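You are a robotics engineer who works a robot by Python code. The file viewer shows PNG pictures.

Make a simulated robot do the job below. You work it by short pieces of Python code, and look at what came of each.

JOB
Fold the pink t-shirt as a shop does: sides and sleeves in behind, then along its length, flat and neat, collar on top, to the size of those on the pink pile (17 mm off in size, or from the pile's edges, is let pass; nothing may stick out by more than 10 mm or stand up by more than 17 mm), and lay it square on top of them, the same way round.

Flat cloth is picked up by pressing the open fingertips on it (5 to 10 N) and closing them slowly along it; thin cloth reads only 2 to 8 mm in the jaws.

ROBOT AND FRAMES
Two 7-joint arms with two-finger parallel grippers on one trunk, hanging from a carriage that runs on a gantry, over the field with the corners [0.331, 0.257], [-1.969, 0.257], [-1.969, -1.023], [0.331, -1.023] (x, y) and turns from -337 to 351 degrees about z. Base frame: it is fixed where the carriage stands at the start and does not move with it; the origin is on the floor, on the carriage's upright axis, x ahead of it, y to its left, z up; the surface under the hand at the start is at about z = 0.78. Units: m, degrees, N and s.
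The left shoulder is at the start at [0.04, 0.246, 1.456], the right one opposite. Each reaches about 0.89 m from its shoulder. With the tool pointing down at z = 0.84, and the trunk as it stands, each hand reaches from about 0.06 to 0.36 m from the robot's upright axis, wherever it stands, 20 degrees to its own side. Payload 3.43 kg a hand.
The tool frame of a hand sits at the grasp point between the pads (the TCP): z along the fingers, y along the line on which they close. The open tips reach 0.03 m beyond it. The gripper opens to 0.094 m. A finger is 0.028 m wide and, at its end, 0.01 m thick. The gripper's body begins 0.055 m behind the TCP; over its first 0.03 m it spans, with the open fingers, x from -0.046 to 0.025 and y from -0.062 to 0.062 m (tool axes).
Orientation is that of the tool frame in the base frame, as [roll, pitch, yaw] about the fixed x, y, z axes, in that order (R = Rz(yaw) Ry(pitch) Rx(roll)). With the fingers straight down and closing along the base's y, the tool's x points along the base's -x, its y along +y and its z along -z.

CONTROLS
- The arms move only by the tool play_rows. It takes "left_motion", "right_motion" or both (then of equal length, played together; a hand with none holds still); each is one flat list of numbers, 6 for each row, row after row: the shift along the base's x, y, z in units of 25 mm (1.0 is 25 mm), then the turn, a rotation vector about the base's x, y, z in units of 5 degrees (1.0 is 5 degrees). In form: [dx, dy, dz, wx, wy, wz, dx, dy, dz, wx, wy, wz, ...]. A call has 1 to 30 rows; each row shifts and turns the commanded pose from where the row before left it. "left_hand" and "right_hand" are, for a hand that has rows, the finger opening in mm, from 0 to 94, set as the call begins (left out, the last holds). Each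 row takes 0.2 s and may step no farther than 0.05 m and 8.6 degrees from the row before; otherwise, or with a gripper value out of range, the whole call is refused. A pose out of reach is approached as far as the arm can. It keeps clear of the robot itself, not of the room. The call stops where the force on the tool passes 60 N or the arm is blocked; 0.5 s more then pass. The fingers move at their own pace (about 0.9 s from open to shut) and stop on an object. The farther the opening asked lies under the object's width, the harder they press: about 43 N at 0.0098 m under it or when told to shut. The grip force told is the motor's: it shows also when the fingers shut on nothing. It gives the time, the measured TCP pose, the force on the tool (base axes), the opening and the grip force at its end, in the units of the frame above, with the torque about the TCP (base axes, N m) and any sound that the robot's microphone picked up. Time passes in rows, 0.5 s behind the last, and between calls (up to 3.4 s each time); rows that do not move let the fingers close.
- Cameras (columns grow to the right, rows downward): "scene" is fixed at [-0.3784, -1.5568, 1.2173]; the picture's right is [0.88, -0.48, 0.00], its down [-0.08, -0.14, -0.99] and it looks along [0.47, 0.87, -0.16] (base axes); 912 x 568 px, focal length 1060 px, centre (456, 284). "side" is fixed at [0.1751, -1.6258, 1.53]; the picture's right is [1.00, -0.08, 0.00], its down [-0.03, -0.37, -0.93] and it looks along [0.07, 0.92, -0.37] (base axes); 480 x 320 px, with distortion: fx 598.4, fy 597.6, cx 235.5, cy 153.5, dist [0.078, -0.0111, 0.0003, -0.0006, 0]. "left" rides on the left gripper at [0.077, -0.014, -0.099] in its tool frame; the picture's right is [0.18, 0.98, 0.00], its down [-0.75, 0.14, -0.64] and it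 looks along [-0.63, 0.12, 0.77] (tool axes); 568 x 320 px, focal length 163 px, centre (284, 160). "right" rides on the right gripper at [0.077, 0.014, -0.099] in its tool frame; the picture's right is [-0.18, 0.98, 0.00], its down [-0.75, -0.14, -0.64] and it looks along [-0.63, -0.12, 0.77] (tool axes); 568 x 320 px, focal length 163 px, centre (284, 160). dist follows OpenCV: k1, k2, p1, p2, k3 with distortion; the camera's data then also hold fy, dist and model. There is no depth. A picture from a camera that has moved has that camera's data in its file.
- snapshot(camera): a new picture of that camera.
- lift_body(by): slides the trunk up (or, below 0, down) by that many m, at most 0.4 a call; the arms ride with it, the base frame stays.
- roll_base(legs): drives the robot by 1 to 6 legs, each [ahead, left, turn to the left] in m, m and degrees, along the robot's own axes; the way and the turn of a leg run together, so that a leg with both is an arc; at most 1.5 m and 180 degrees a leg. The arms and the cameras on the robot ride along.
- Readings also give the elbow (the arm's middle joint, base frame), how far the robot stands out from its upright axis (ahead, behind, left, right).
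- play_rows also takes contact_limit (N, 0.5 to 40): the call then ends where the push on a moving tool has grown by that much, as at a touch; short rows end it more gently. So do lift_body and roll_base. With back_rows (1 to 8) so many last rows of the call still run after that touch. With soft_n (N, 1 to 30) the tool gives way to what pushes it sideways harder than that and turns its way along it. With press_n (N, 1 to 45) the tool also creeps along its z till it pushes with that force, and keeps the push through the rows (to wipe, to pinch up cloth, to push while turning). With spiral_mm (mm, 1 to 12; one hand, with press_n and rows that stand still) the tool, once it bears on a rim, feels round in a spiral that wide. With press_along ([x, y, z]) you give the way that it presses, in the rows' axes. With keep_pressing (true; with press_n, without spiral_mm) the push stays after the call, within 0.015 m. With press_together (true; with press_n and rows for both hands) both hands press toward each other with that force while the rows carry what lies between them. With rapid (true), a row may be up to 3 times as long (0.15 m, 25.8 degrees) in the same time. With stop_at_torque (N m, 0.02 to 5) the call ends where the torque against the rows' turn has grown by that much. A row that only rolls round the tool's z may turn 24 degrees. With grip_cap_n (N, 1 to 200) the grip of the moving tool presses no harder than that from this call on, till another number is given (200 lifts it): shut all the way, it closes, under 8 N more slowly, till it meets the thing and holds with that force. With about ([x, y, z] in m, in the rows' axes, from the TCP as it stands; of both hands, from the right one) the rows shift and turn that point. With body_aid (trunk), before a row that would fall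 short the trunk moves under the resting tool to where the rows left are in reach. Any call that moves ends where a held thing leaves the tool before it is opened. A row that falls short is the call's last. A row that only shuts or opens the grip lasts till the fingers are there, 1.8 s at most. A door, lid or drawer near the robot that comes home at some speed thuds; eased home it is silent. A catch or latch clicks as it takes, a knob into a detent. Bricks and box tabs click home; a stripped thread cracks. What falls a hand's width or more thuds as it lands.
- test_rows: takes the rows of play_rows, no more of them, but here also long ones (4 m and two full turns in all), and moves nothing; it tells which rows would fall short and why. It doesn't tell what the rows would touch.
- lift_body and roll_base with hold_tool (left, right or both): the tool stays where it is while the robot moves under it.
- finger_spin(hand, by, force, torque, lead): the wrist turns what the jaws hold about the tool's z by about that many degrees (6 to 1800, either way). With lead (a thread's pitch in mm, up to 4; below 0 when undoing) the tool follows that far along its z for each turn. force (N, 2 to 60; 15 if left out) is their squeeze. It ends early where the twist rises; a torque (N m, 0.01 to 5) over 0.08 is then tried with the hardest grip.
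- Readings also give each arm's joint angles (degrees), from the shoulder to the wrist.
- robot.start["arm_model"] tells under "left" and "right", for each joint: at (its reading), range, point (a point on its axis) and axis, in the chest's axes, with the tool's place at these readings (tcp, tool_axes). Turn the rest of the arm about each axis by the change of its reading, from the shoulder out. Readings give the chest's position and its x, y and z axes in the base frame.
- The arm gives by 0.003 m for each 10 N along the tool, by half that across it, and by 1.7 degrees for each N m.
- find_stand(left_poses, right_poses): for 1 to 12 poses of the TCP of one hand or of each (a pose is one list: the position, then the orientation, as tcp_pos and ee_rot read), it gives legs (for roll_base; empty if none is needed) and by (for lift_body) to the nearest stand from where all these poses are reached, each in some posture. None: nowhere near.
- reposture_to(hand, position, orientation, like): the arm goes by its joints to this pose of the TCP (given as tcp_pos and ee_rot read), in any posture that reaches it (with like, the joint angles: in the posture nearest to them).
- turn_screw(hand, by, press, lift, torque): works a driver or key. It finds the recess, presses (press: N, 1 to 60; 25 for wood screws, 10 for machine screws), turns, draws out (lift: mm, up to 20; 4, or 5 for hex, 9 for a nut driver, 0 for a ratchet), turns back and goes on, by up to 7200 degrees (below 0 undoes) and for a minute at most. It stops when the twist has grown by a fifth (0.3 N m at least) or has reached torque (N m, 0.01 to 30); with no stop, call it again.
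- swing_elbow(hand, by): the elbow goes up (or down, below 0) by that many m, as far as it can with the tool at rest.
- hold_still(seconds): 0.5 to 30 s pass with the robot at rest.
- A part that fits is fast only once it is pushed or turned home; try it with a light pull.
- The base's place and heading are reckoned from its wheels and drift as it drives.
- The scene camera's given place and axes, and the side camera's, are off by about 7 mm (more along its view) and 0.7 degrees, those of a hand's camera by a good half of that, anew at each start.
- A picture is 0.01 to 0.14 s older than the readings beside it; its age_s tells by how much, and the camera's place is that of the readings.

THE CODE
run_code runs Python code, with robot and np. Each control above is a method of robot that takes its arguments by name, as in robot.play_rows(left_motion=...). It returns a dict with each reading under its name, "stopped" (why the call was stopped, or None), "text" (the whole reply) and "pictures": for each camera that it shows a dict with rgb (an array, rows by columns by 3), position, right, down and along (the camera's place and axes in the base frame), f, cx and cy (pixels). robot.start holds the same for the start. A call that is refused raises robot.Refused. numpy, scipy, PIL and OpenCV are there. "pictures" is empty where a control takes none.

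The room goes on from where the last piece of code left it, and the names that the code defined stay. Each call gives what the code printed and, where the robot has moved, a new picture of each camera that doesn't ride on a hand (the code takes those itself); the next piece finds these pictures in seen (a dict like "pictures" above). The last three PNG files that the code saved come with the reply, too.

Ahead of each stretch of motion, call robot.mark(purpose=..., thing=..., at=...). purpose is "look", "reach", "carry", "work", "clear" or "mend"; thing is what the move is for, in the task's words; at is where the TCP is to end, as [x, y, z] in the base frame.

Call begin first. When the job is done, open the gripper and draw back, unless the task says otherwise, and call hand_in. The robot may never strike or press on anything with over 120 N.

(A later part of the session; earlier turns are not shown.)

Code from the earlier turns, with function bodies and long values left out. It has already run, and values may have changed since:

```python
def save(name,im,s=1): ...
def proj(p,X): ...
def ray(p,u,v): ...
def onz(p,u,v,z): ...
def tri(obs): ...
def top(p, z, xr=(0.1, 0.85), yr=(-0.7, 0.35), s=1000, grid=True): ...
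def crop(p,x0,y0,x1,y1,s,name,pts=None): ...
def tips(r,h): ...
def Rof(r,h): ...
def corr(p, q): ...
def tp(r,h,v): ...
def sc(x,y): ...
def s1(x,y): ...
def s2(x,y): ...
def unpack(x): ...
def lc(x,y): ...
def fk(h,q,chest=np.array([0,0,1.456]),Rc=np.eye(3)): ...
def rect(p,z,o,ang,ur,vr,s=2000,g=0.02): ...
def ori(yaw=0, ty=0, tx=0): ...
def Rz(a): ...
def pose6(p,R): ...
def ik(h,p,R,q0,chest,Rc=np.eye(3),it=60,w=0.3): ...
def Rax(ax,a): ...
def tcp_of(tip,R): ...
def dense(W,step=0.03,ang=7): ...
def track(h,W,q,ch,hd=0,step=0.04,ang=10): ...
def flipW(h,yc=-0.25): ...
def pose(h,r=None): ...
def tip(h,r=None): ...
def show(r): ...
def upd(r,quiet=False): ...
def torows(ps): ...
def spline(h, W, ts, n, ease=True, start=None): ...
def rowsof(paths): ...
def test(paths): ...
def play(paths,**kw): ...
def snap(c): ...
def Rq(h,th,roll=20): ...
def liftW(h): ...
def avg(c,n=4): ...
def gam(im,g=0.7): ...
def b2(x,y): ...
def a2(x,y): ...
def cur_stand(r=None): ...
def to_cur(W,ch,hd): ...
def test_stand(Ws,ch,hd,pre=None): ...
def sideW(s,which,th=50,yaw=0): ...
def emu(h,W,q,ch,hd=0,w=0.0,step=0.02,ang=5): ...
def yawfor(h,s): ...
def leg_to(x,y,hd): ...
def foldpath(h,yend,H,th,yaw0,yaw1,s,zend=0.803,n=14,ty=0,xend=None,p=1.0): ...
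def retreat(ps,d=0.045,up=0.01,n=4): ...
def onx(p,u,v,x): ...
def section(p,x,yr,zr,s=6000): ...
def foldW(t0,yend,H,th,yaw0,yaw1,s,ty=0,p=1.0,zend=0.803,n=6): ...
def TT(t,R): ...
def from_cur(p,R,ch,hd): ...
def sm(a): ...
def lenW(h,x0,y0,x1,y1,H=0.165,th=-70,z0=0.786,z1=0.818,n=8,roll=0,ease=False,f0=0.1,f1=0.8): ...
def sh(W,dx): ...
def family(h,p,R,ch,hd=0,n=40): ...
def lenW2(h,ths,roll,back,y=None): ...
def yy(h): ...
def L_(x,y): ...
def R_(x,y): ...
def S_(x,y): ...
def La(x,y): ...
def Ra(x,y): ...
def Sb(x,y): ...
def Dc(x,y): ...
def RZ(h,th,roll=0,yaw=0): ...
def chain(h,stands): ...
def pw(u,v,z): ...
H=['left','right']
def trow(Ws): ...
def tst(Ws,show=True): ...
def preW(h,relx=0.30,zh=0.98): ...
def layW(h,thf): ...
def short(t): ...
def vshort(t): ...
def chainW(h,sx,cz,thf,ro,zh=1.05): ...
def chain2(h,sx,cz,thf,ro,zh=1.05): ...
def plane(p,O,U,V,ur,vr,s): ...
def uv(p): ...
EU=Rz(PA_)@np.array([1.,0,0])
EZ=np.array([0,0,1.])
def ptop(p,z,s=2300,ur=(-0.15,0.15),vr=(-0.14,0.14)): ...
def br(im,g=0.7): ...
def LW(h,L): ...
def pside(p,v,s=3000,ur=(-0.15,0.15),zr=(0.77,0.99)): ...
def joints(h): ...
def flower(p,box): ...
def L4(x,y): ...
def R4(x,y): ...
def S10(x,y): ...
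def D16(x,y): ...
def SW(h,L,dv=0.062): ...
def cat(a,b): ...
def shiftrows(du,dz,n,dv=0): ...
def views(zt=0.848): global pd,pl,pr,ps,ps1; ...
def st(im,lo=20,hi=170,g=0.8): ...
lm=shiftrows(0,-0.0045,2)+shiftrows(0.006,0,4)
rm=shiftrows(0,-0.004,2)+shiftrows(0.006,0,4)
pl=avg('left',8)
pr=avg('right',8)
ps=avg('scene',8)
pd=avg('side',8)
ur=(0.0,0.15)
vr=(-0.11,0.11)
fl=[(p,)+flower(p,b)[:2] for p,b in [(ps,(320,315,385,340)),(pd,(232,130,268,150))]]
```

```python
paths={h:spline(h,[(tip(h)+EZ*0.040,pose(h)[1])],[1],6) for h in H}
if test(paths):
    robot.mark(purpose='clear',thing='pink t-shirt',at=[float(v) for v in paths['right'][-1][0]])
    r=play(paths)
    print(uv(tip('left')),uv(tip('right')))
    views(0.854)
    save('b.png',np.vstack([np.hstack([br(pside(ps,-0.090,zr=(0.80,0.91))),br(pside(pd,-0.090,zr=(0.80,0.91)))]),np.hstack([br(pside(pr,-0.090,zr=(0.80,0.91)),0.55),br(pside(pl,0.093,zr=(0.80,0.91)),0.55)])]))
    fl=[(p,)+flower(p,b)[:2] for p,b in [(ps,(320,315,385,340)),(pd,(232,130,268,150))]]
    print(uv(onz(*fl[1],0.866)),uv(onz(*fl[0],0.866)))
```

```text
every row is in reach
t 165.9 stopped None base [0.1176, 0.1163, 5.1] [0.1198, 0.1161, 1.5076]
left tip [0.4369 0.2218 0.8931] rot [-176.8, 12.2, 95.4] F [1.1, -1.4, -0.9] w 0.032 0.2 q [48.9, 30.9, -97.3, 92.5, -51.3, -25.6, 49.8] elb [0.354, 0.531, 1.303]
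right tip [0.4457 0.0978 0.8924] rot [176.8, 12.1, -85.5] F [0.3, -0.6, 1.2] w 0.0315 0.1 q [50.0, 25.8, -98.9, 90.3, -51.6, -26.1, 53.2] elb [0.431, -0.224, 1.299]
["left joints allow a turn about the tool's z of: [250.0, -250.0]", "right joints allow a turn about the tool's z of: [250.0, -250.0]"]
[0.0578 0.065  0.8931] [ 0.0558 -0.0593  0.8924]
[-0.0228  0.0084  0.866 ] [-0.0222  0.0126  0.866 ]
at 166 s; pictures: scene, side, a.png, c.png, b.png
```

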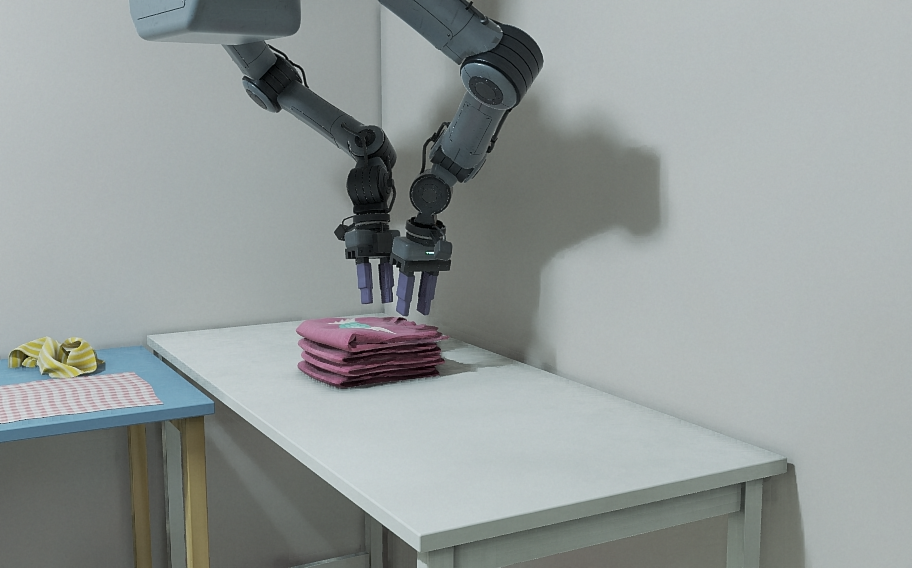

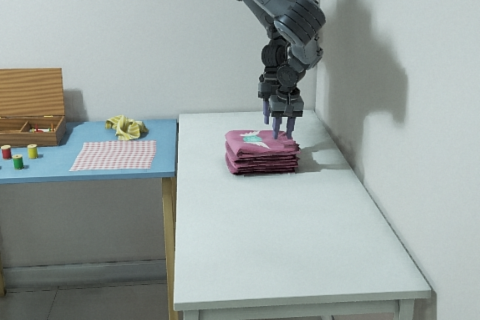

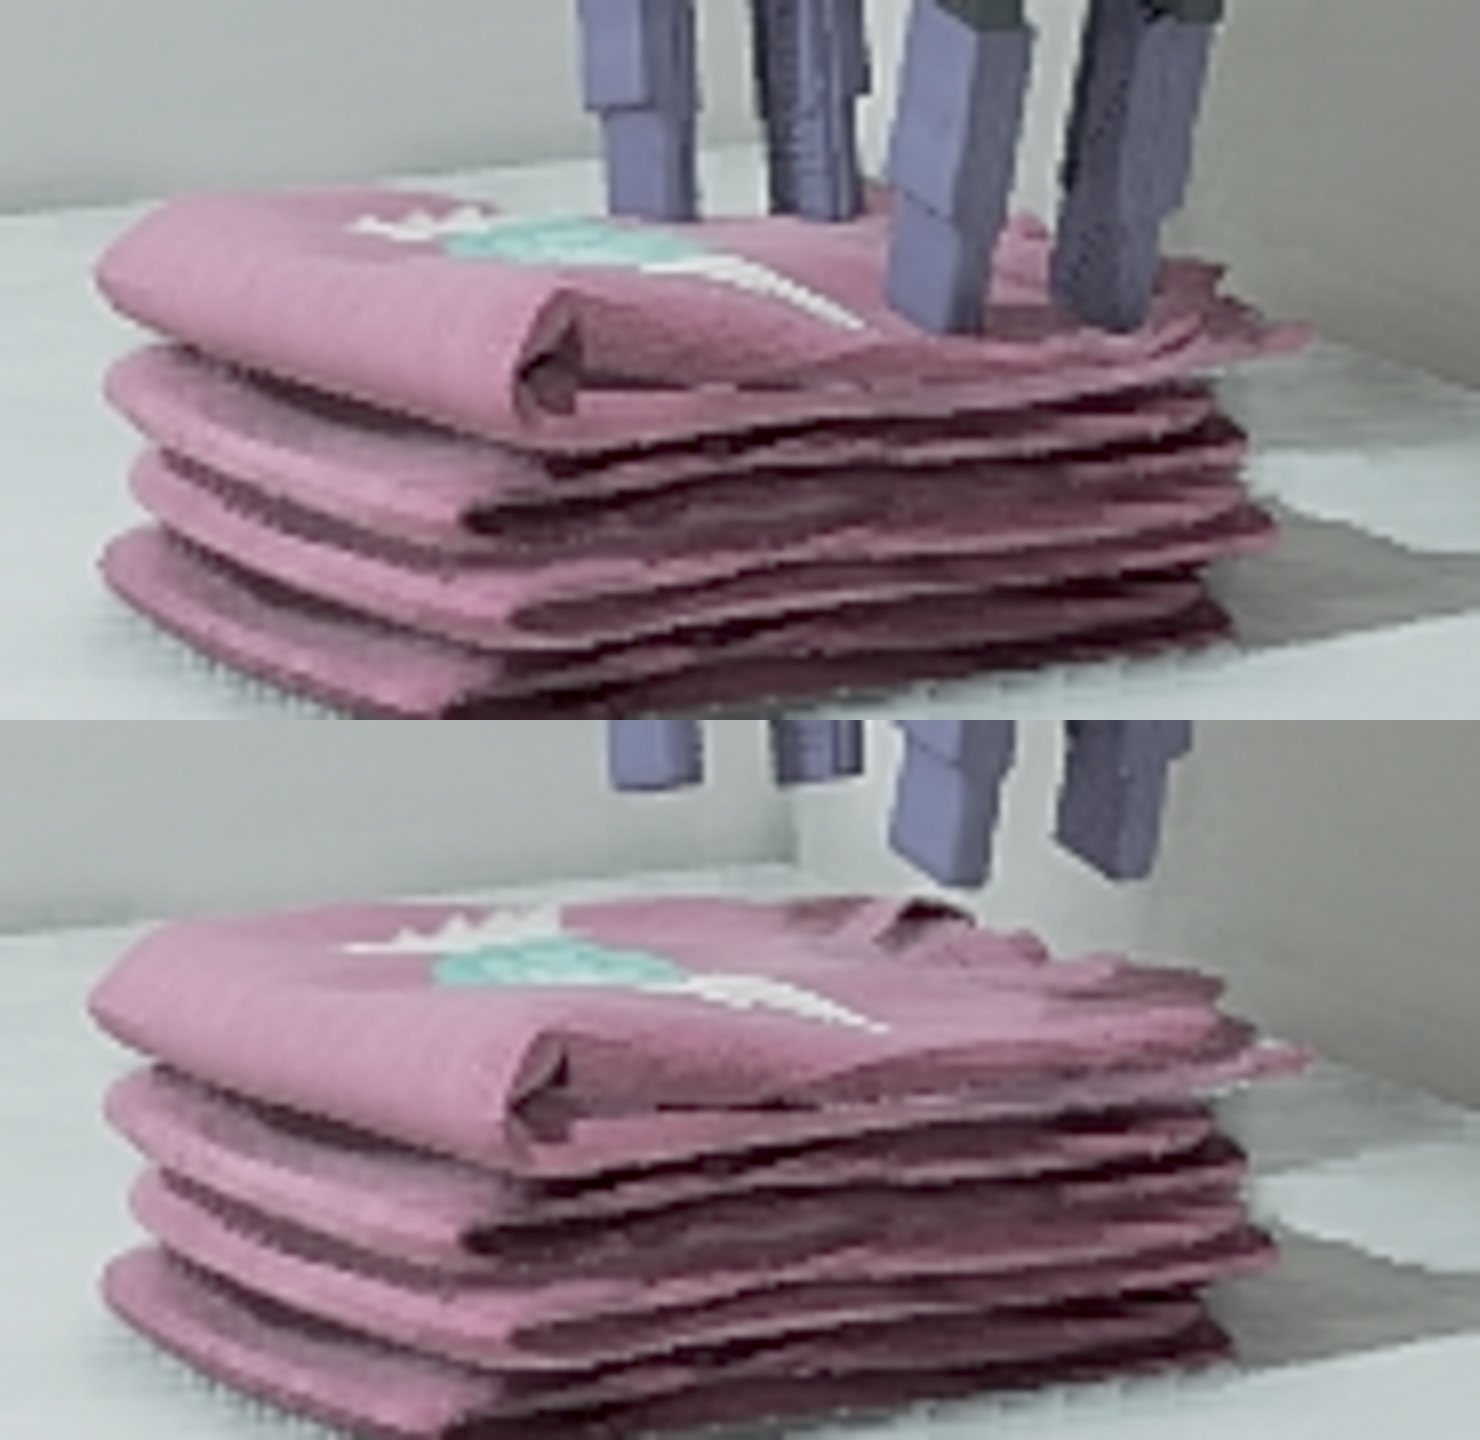

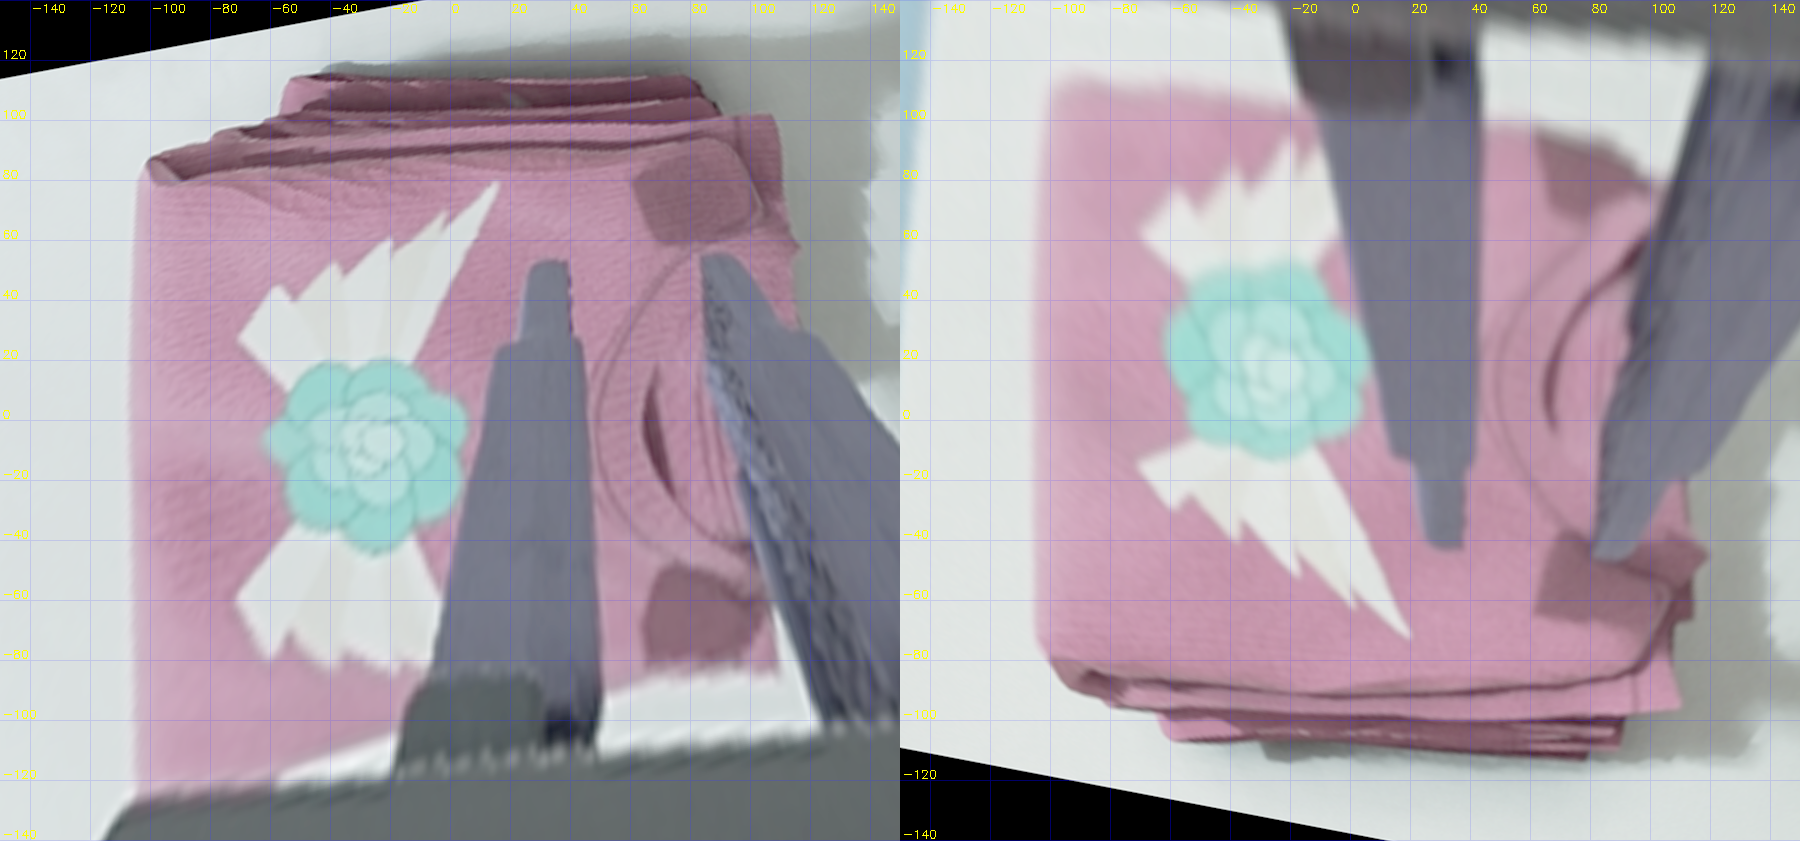

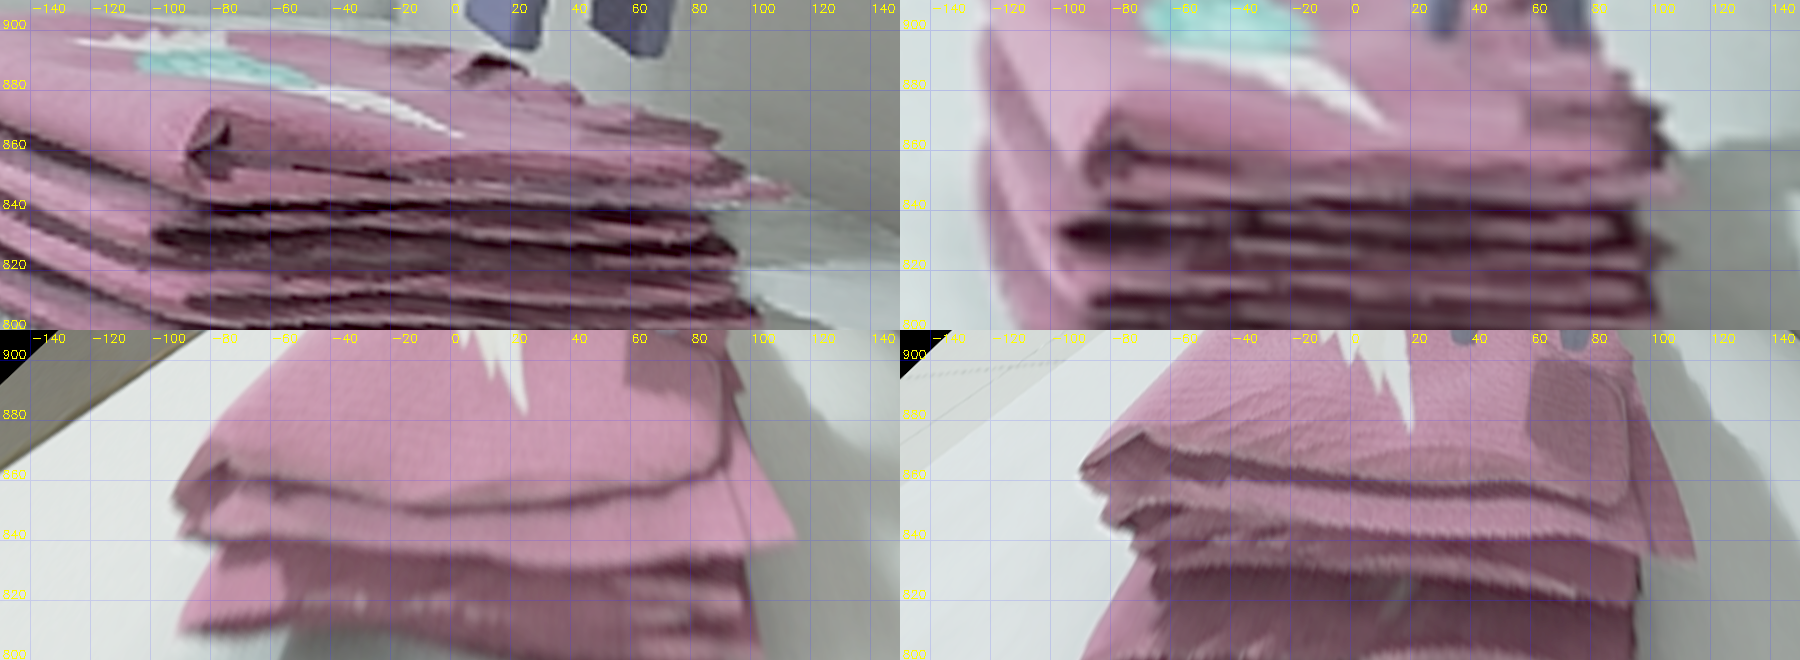

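```python
pl=avg('left',8); pr=avg('right',8); ps=avg('scene',8); pd=avg('side',8)
save('a.png',np.hstack([br(crop(pl,110,0,400,210,3.2,None),0.8),br(crop(pr,170,0,460,210,3.2,None),0.8)]))
save('b.png',br(crop(ps,285,305,460,375,10,None),0.8))
save('c.png',br(crop(pd,215,122,310,170,16,None),0.8))
fl=[(p,)+flower(p,b)[:2] for p,b in [(pl,(180,80,280,170)),(pr,(300,90,390,170)),(ps,(320,315,385,340)),(pd,(232,130,268,150))]]
X,e=tri(fl); print('flower',uv(X),e)
```

```text
flower [-0.0234  0.0062  0.8658] [array([-0.9,  0.2]), array([0.5, 1.8]), array([1.1, 0.8]), array([-0.1,  0.3])]
at 166 s; pictures: a.png, b.png, c.png
```

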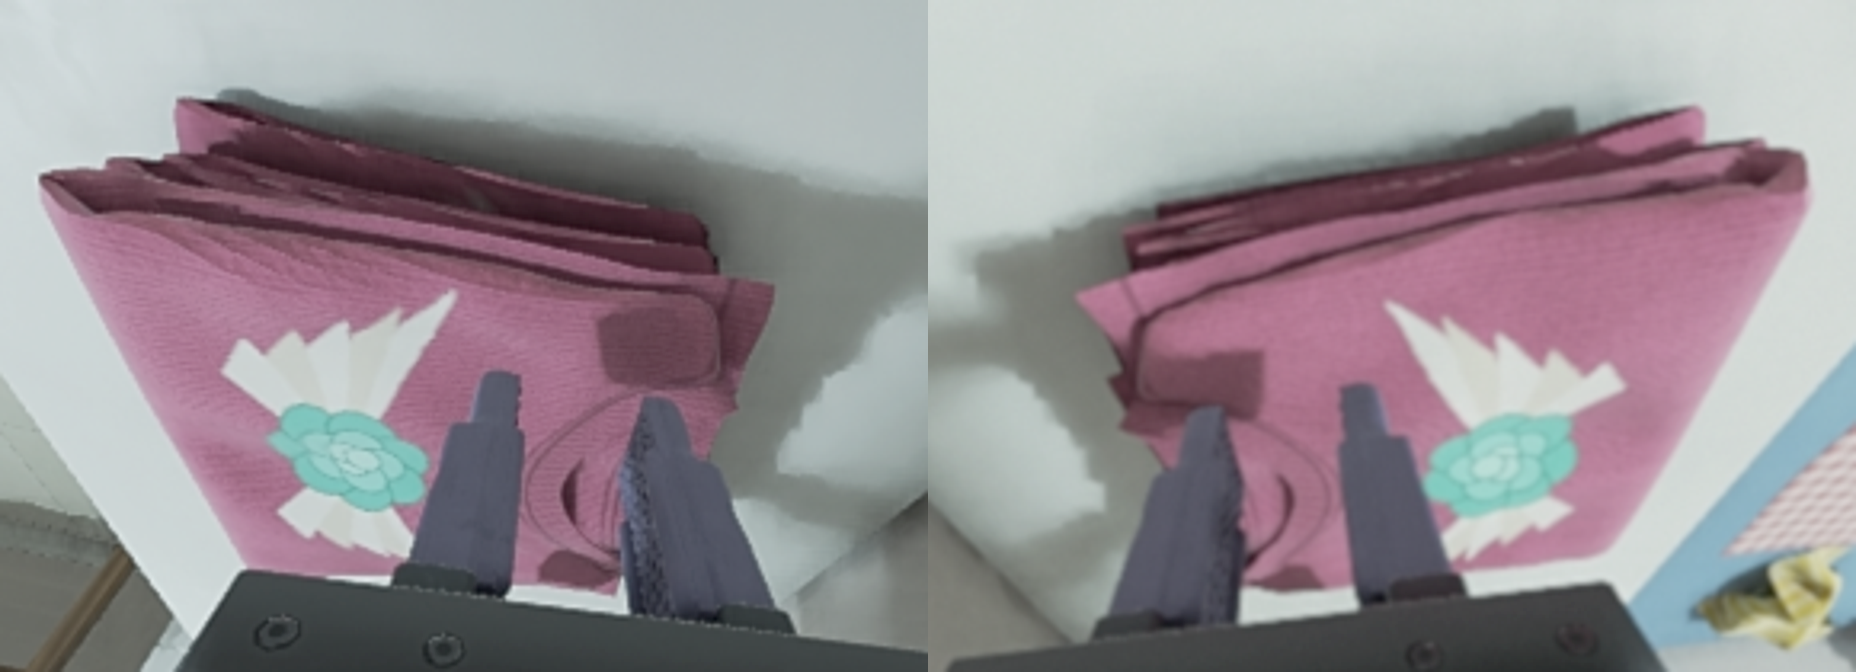

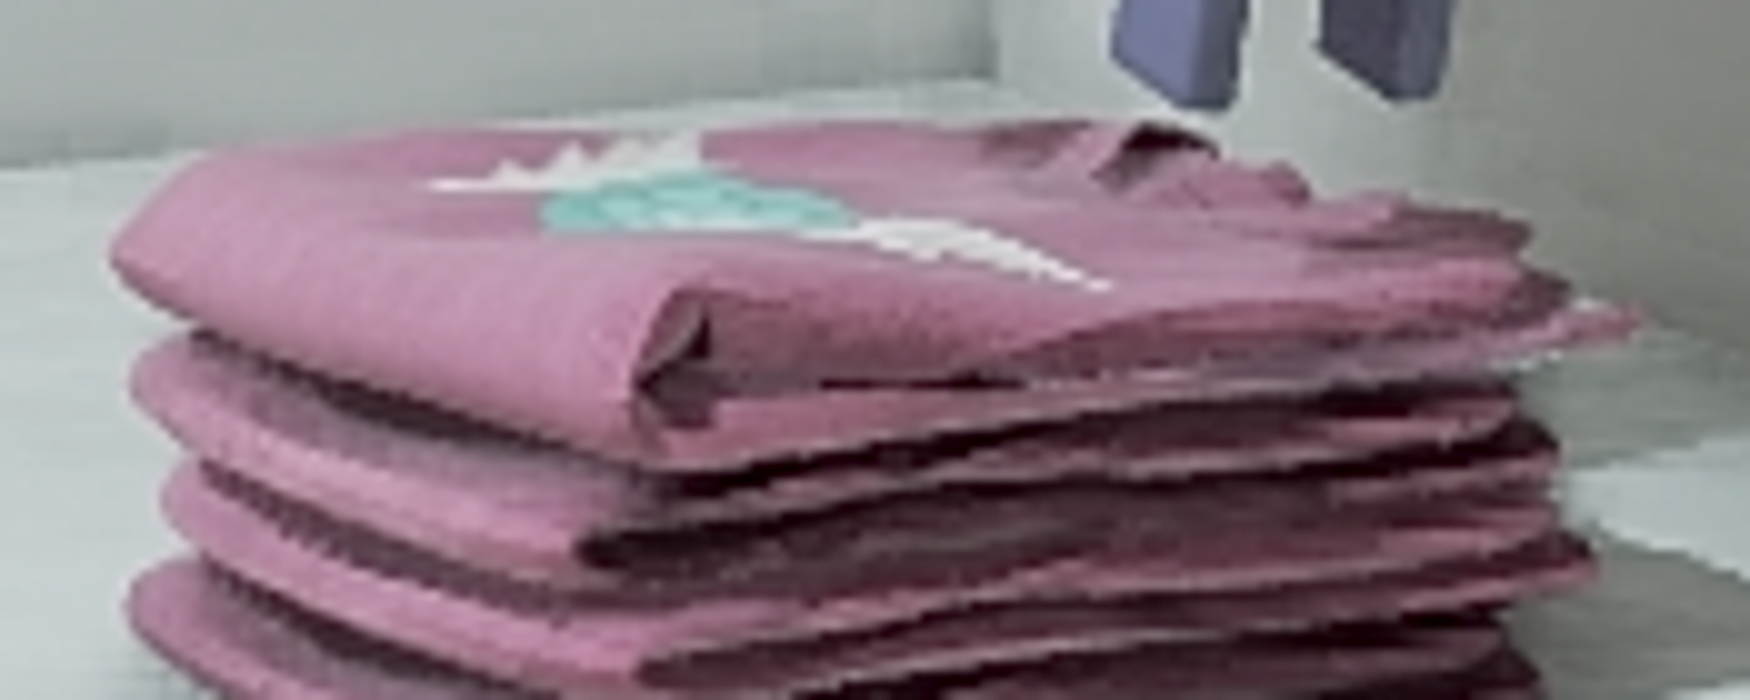

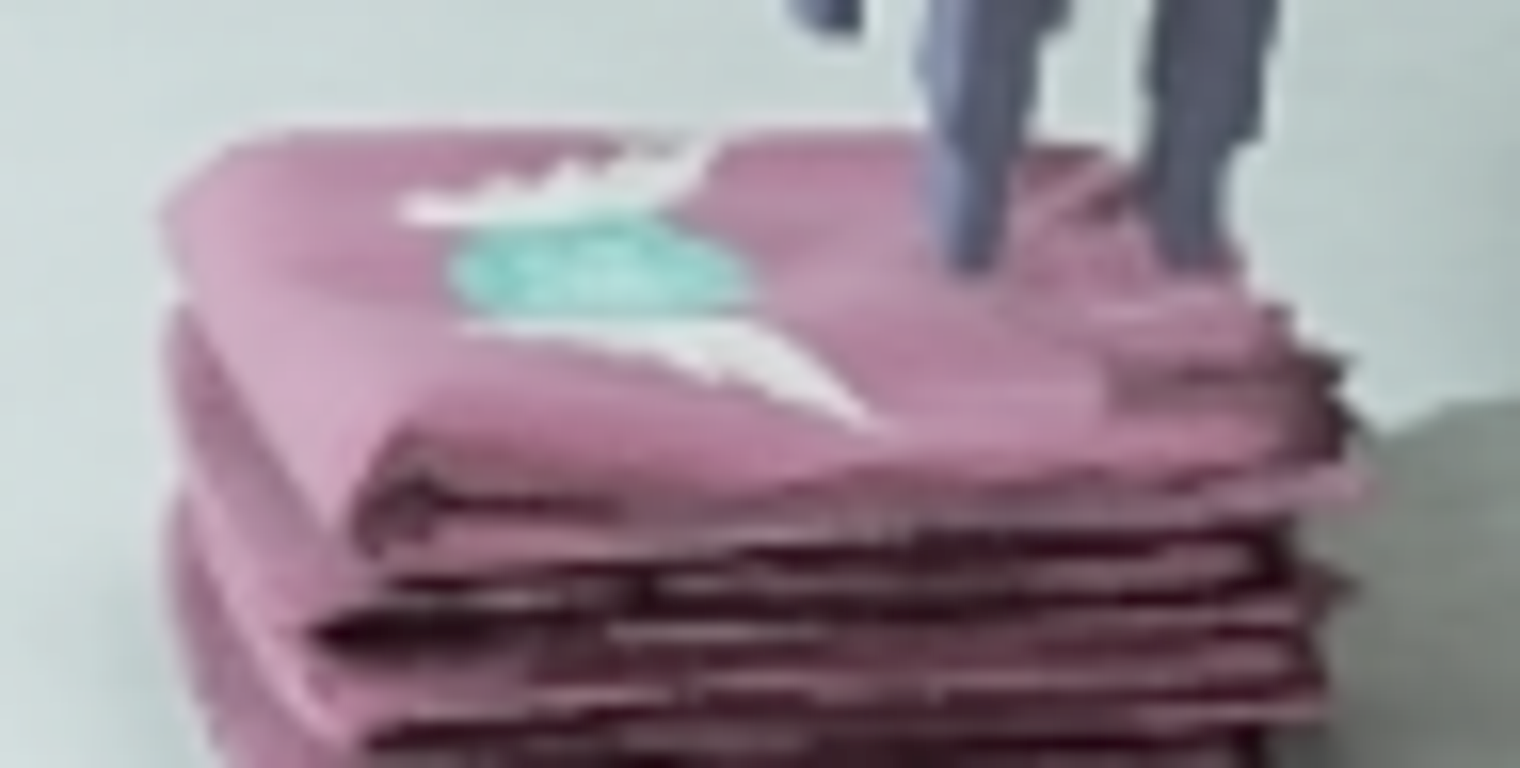

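```python
def L3(x,y): return (pl,110+x/3.2,y/3.2)
def R3(x,y): return (pr,170+(x-928)/3.2,y/3.2)
for n,o in [('L crest',[L3(97,212),S10(205,155)]),('L apex',[L3(40,178),S10(110,258)]),('R crest',[R3(1768,186),S10(680,288),D16(410,425)]),('R apex',[R3(1806,165),S10(630,398),D16(350,520)]),
            ('L wing low',[L3(219,372),S10(420,185),D16(395,205),R3(1573,510)]),('R wing low',[R3(1627,386),L3(278,512),D16(465,325)]),
            ('L wing tip',[L3(457,288),S10(698,130)]),('R wing tip',[R3(1385,298),S10(1115,288),D16(880,425)]),
            ('R tip',[R3(1118,430),S10(1532,232)]),('R hem',[R3(1076,295),S10(1642,318)]),('L tip',[L3(738,408),S10(1218,150)])]:
    X,e=tri(o); print(n,uv(X),e)
print('L hem',uv(onz(*L3(773,285),0.842)),'L sh',uv(onz(*L3(712,300),0.853)),'R sh',uv(onz(*R3(1148,318),0.854)))
for ro in [4,8,12]:
    print(ro,vshort(tst({h:SW(h,[(-0.08,0.893,0,ro),(-0.085,0.853,0,ro),(-0.095,0.853,0,ro)],0.066) for h in H},False)['text']))
```

```text
L crest [-0.0773  0.0891  0.8683] [array([-2.1, -0.8]), array([0.7, 0.3])]
L apex [-0.1001  0.0863  0.8534] [array([1.5, 0.5]), array([-0.5, -0.2])]
R crest [-0.0767 -0.0892  0.8723] [array([3.9, 3.1]), array([1. , 0.8]), array([0.3, 0.5])]
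R apex [-0.09   -0.0902  0.8575] [array([-2.6, -2.1]), array([-0.6, -0.4]), array([-0.2, -0.5])]
L wing low [-0.0588  0.0417  0.869 ] [array([0.9, 0. ]), array([ 0.5, -0.1]), array([-0.4,  0.3]), array([0.3, 0.7])]
R wing low [-0.0571 -0.0329  0.8715] [array([-0.3,  0.2]), array([0.2, 0.2]), array([-0.1,  0.1])]
L wing tip [0.0191 0.0858 0.8637] [array([1.1, 0.8]), array([-0.6,  0.1])]
R wing tip [ 0.0178 -0.074   0.8597] [array([3.6, 2.4]), array([1.6, 0.4]), array([0.3, 0.4])]
R tip [ 0.1203 -0.0445  0.8542] [array([0.2, 0.1]), array([0.2, 0. ])]
R hem [ 0.1123 -0.0925  0.8474] [array([0.5, 0.1]), array([ 0.3, -0. ])]
L tip [0.1164 0.0582 0.854 ] [array([-0.1, -0.1]), array([ 0., -0.])]
L hem [0.1115 0.0967 0.842 ] L sh [0.0921 0.0935 0.853 ] R sh [ 0.0927 -0.0842  0.854 ]
4 OK
8 OK
12 OK
at 166 s; pictures: scene, side
```

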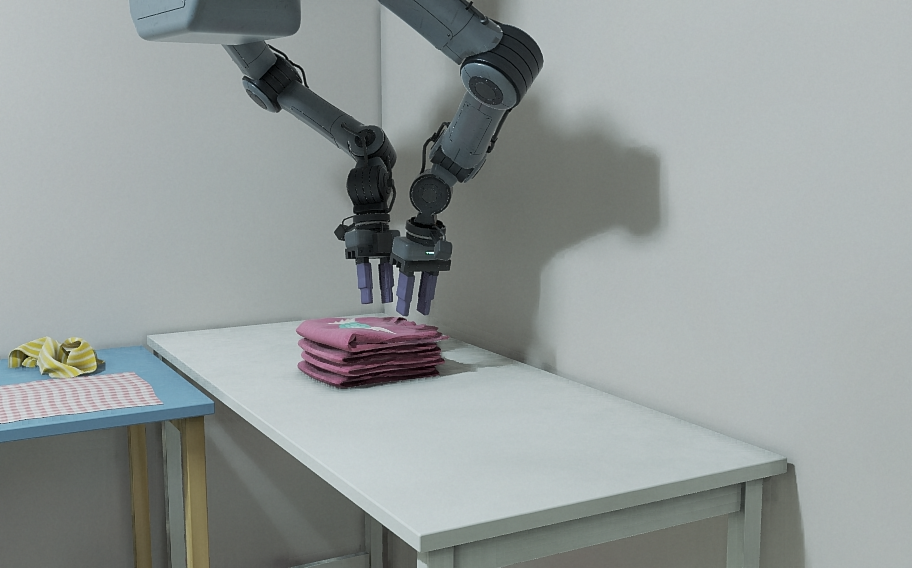

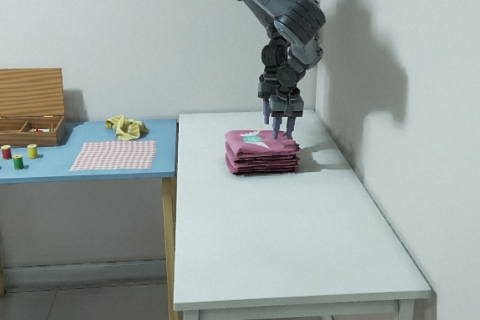

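```python
paths={h:spline(h,SW(h,[(-0.035,0.897,1,8),(-0.080,0.884,0,6),(-0.083,0.8535,0,6)],0.057),[0.35,0.62,1],13) for h in H}
for h in H: paths[h]=paths[h]+[paths[h][-1]]*3
if test(paths):
    robot.mark(purpose='work',thing='pink t-shirt',at=[float(v) for v in paths['right'][-1][0]])
    r=play(paths,left_hand=6,right_hand=6)
    print(uv(tip('left')),uv(tip('right')))
    views(0.852)
    save('b.png',np.vstack([np.hstack([br(pside(ps,-0.090,zr=(0.80,0.91))),br(pside(pd,-0.090,zr=(0.80,0.91)))]),np.hstack([br(pside(pr,-0.090,zr=(0.80,0.91)),0.55),br(pside(pl,0.093,zr=(0.80,0.91)),0.55)])]))
```

```text
every row is in reach
t 169.2 stopped None base [0.1176, 0.1163, 5.1] [0.12, 0.1161, 1.5072]
left tip [0.2982 0.2049 0.8543] rot [179.8, 6.0, 95.1] F [0.5, -0.6, 4.9] w 0.0058 0.0 q [38.6, 29.1, -106.8, 101.5, -42.8, -48.0, 54.6] elb [0.313, 0.519, 1.259]
right tip [0.3073 0.0915 0.8548] rot [-179.7, 5.9, -85.1] F [-1.0, 0.8, 6.1] w 0.0058 0.0 q [40.7, 22.6, -109.2, 98.5, -45.6, -47.5, 60.9] elb [0.392, -0.211, 1.255]
["left joints allow a turn about the tool's z of: [260.0, -280.0]", "right joints allow a turn about the tool's z of: [270.0, -260.0]"]
[-0.0819  0.0603  0.8543] [-0.0827 -0.0535  0.8548]
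at 169 s; pictures: scene, side, a.png, c.png, b.png
```

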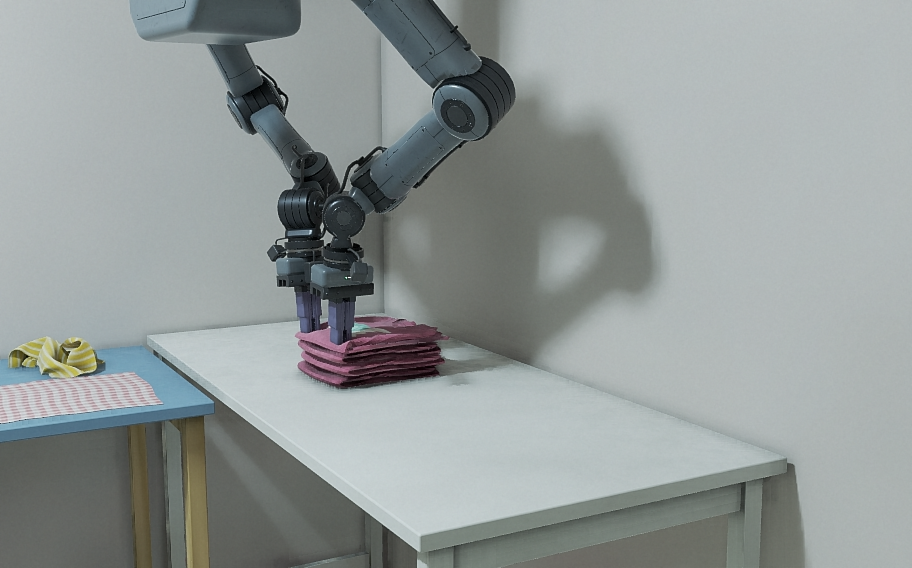

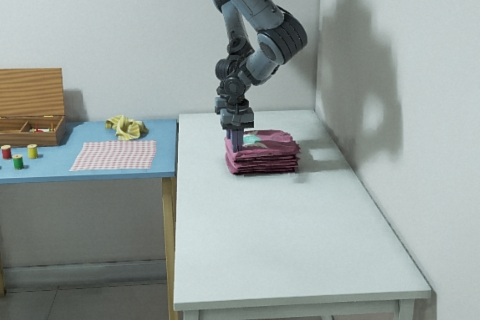

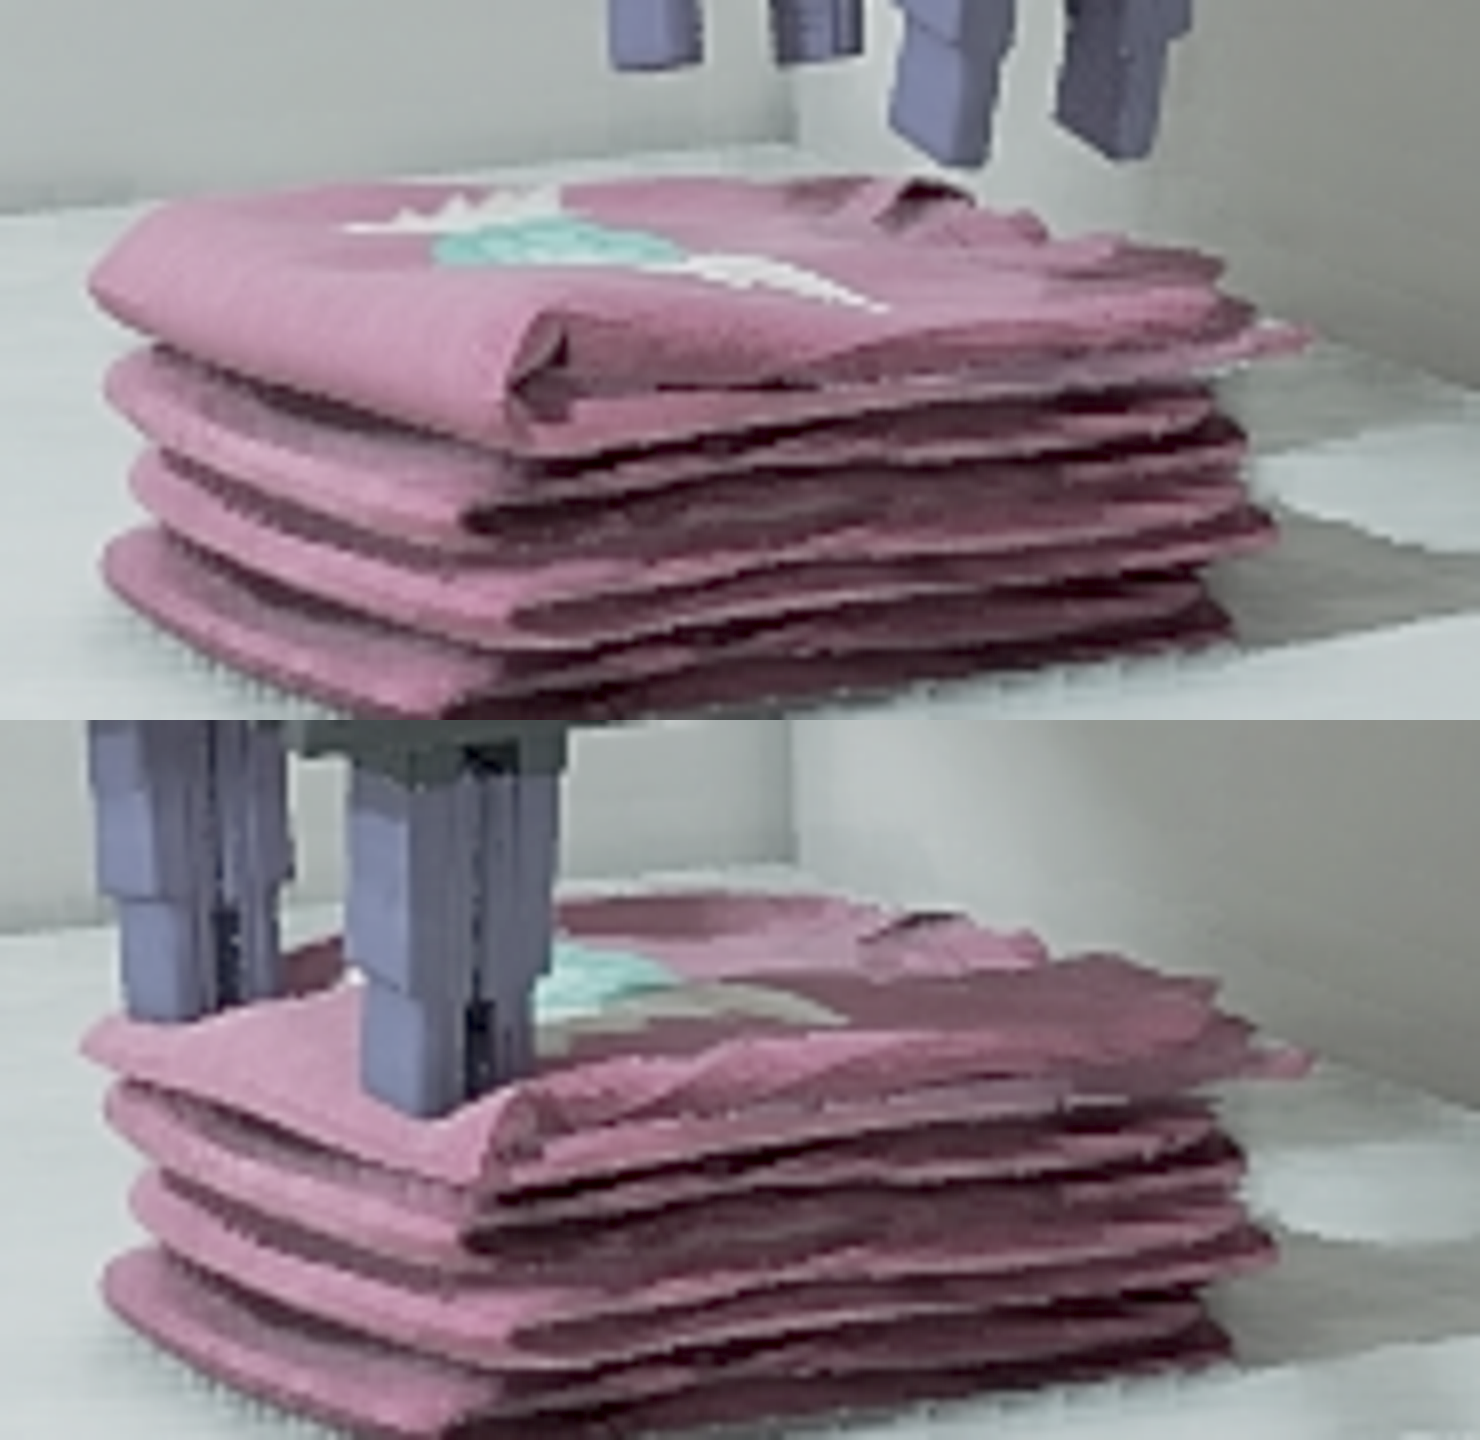

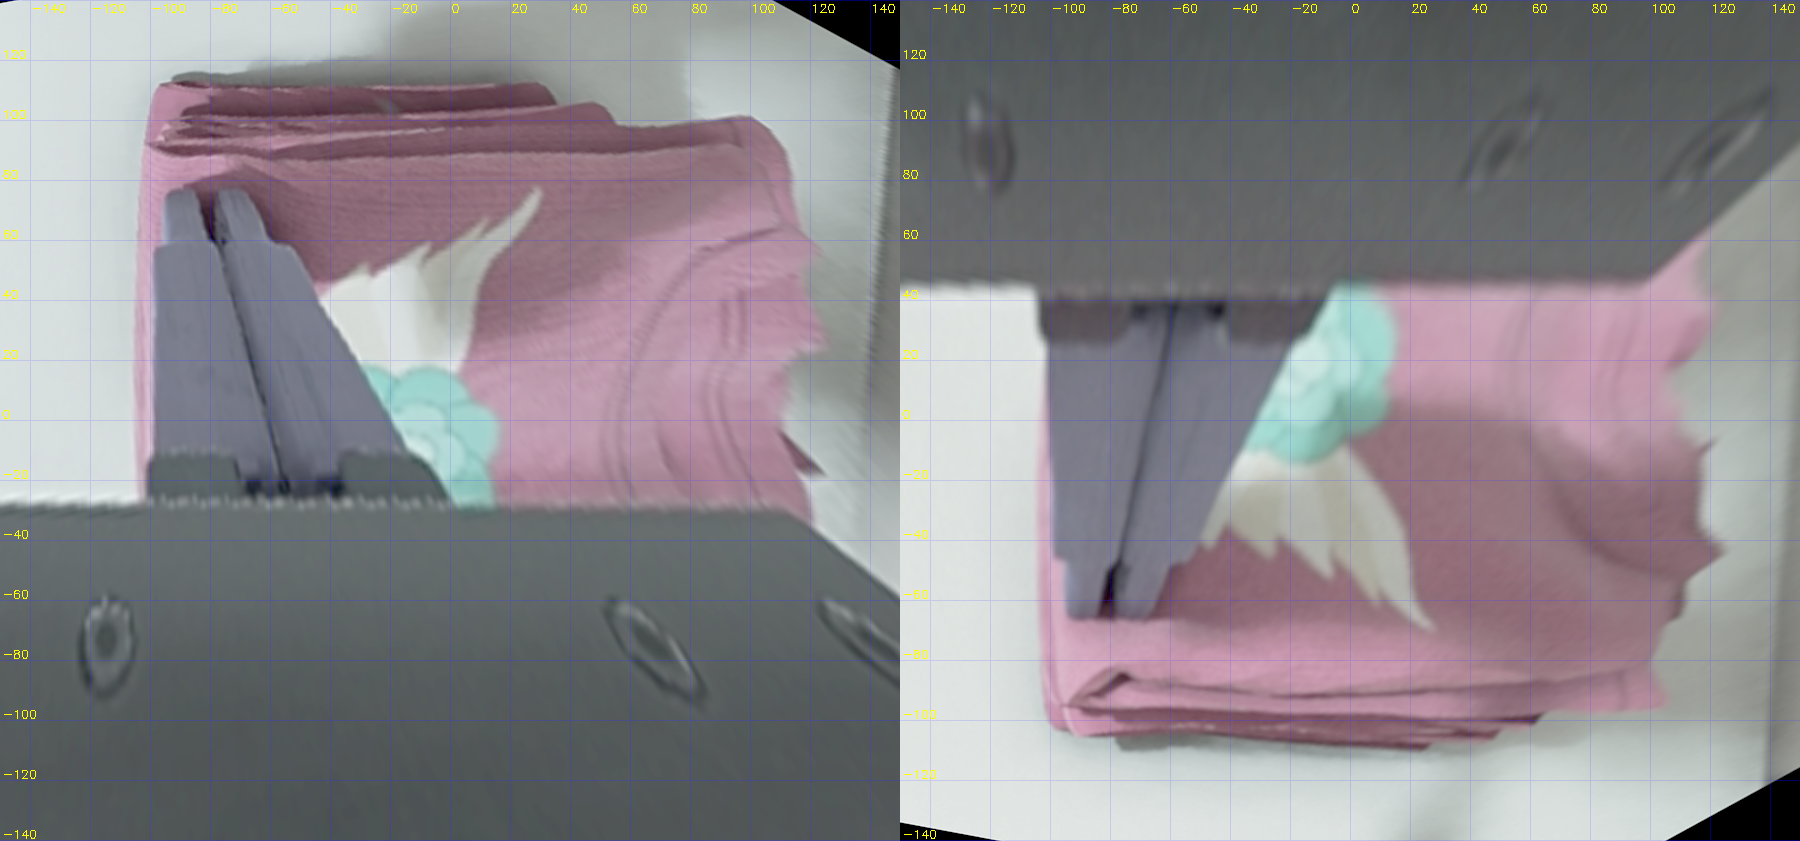

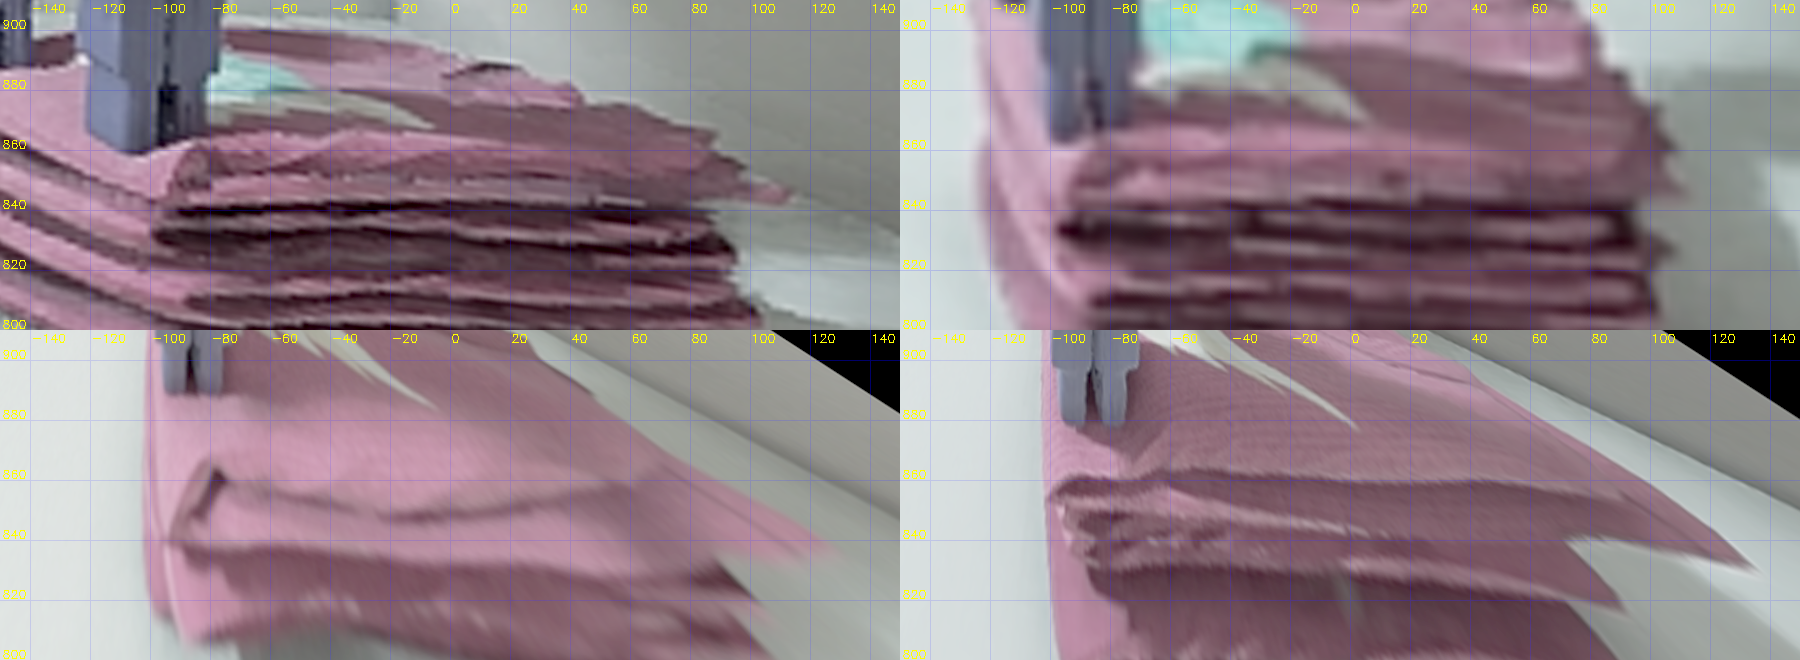

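```python
m=shiftrows(-0.007,0,5)
robot.mark(purpose='work',thing='pink t-shirt',at=[float(v) for v in pose('right')[0]-EU*0.007])
r=upd(robot.play_rows(left_motion=m,right_motion=m))
print(uv(tip('left')),uv(tip('right')))
def views2(zt=0.852):
    views(zt)
    save('b.png',np.vstack([np.hstack([br(pside(ps,-0.090,zr=(0.80,0.91))),br(pside(pd,-0.090,zr=(0.80,0.91)))]),np.hstack([br(pside(pr,-0.090,zr=(0.80,0.91)),0.55),br(pside(pl,0.093,zr=(0.80,0.91)),0.55)])]))
views2()
```

```text
t 170.7 stopped None base [0.1176, 0.1163, 5.1] [0.1199, 0.1161, 1.5071]
left tip [0.2912 0.2038 0.8544] rot [179.7, 6.0, 95.1] F [1.7, -1.4, 2.9] w 0.0058 0.0 q [38.1, 29.2, -107.2, 102.0, -42.2, -48.8, 54.5] elb [0.31, 0.519, 1.257]
right tip [0.3011 0.0911 0.8539] rot [-179.6, 5.9, -85.0] F [-0.6, 0.6, 3.2] w 0.0058 0.1 q [40.2, 22.5, -109.6, 98.8, -45.1, -48.3, 60.9] elb [0.39, -0.211, 1.253]
["left joints allow a turn about the tool's z of: [260.0, -280.0]", "right joints allow a turn about the tool's z of: [270.0, -260.0]"]
[-0.0889  0.0598  0.8544] [-0.0888 -0.0534  0.8539]
at 171 s; pictures: scene, side, a.png, c.png, b.png
```

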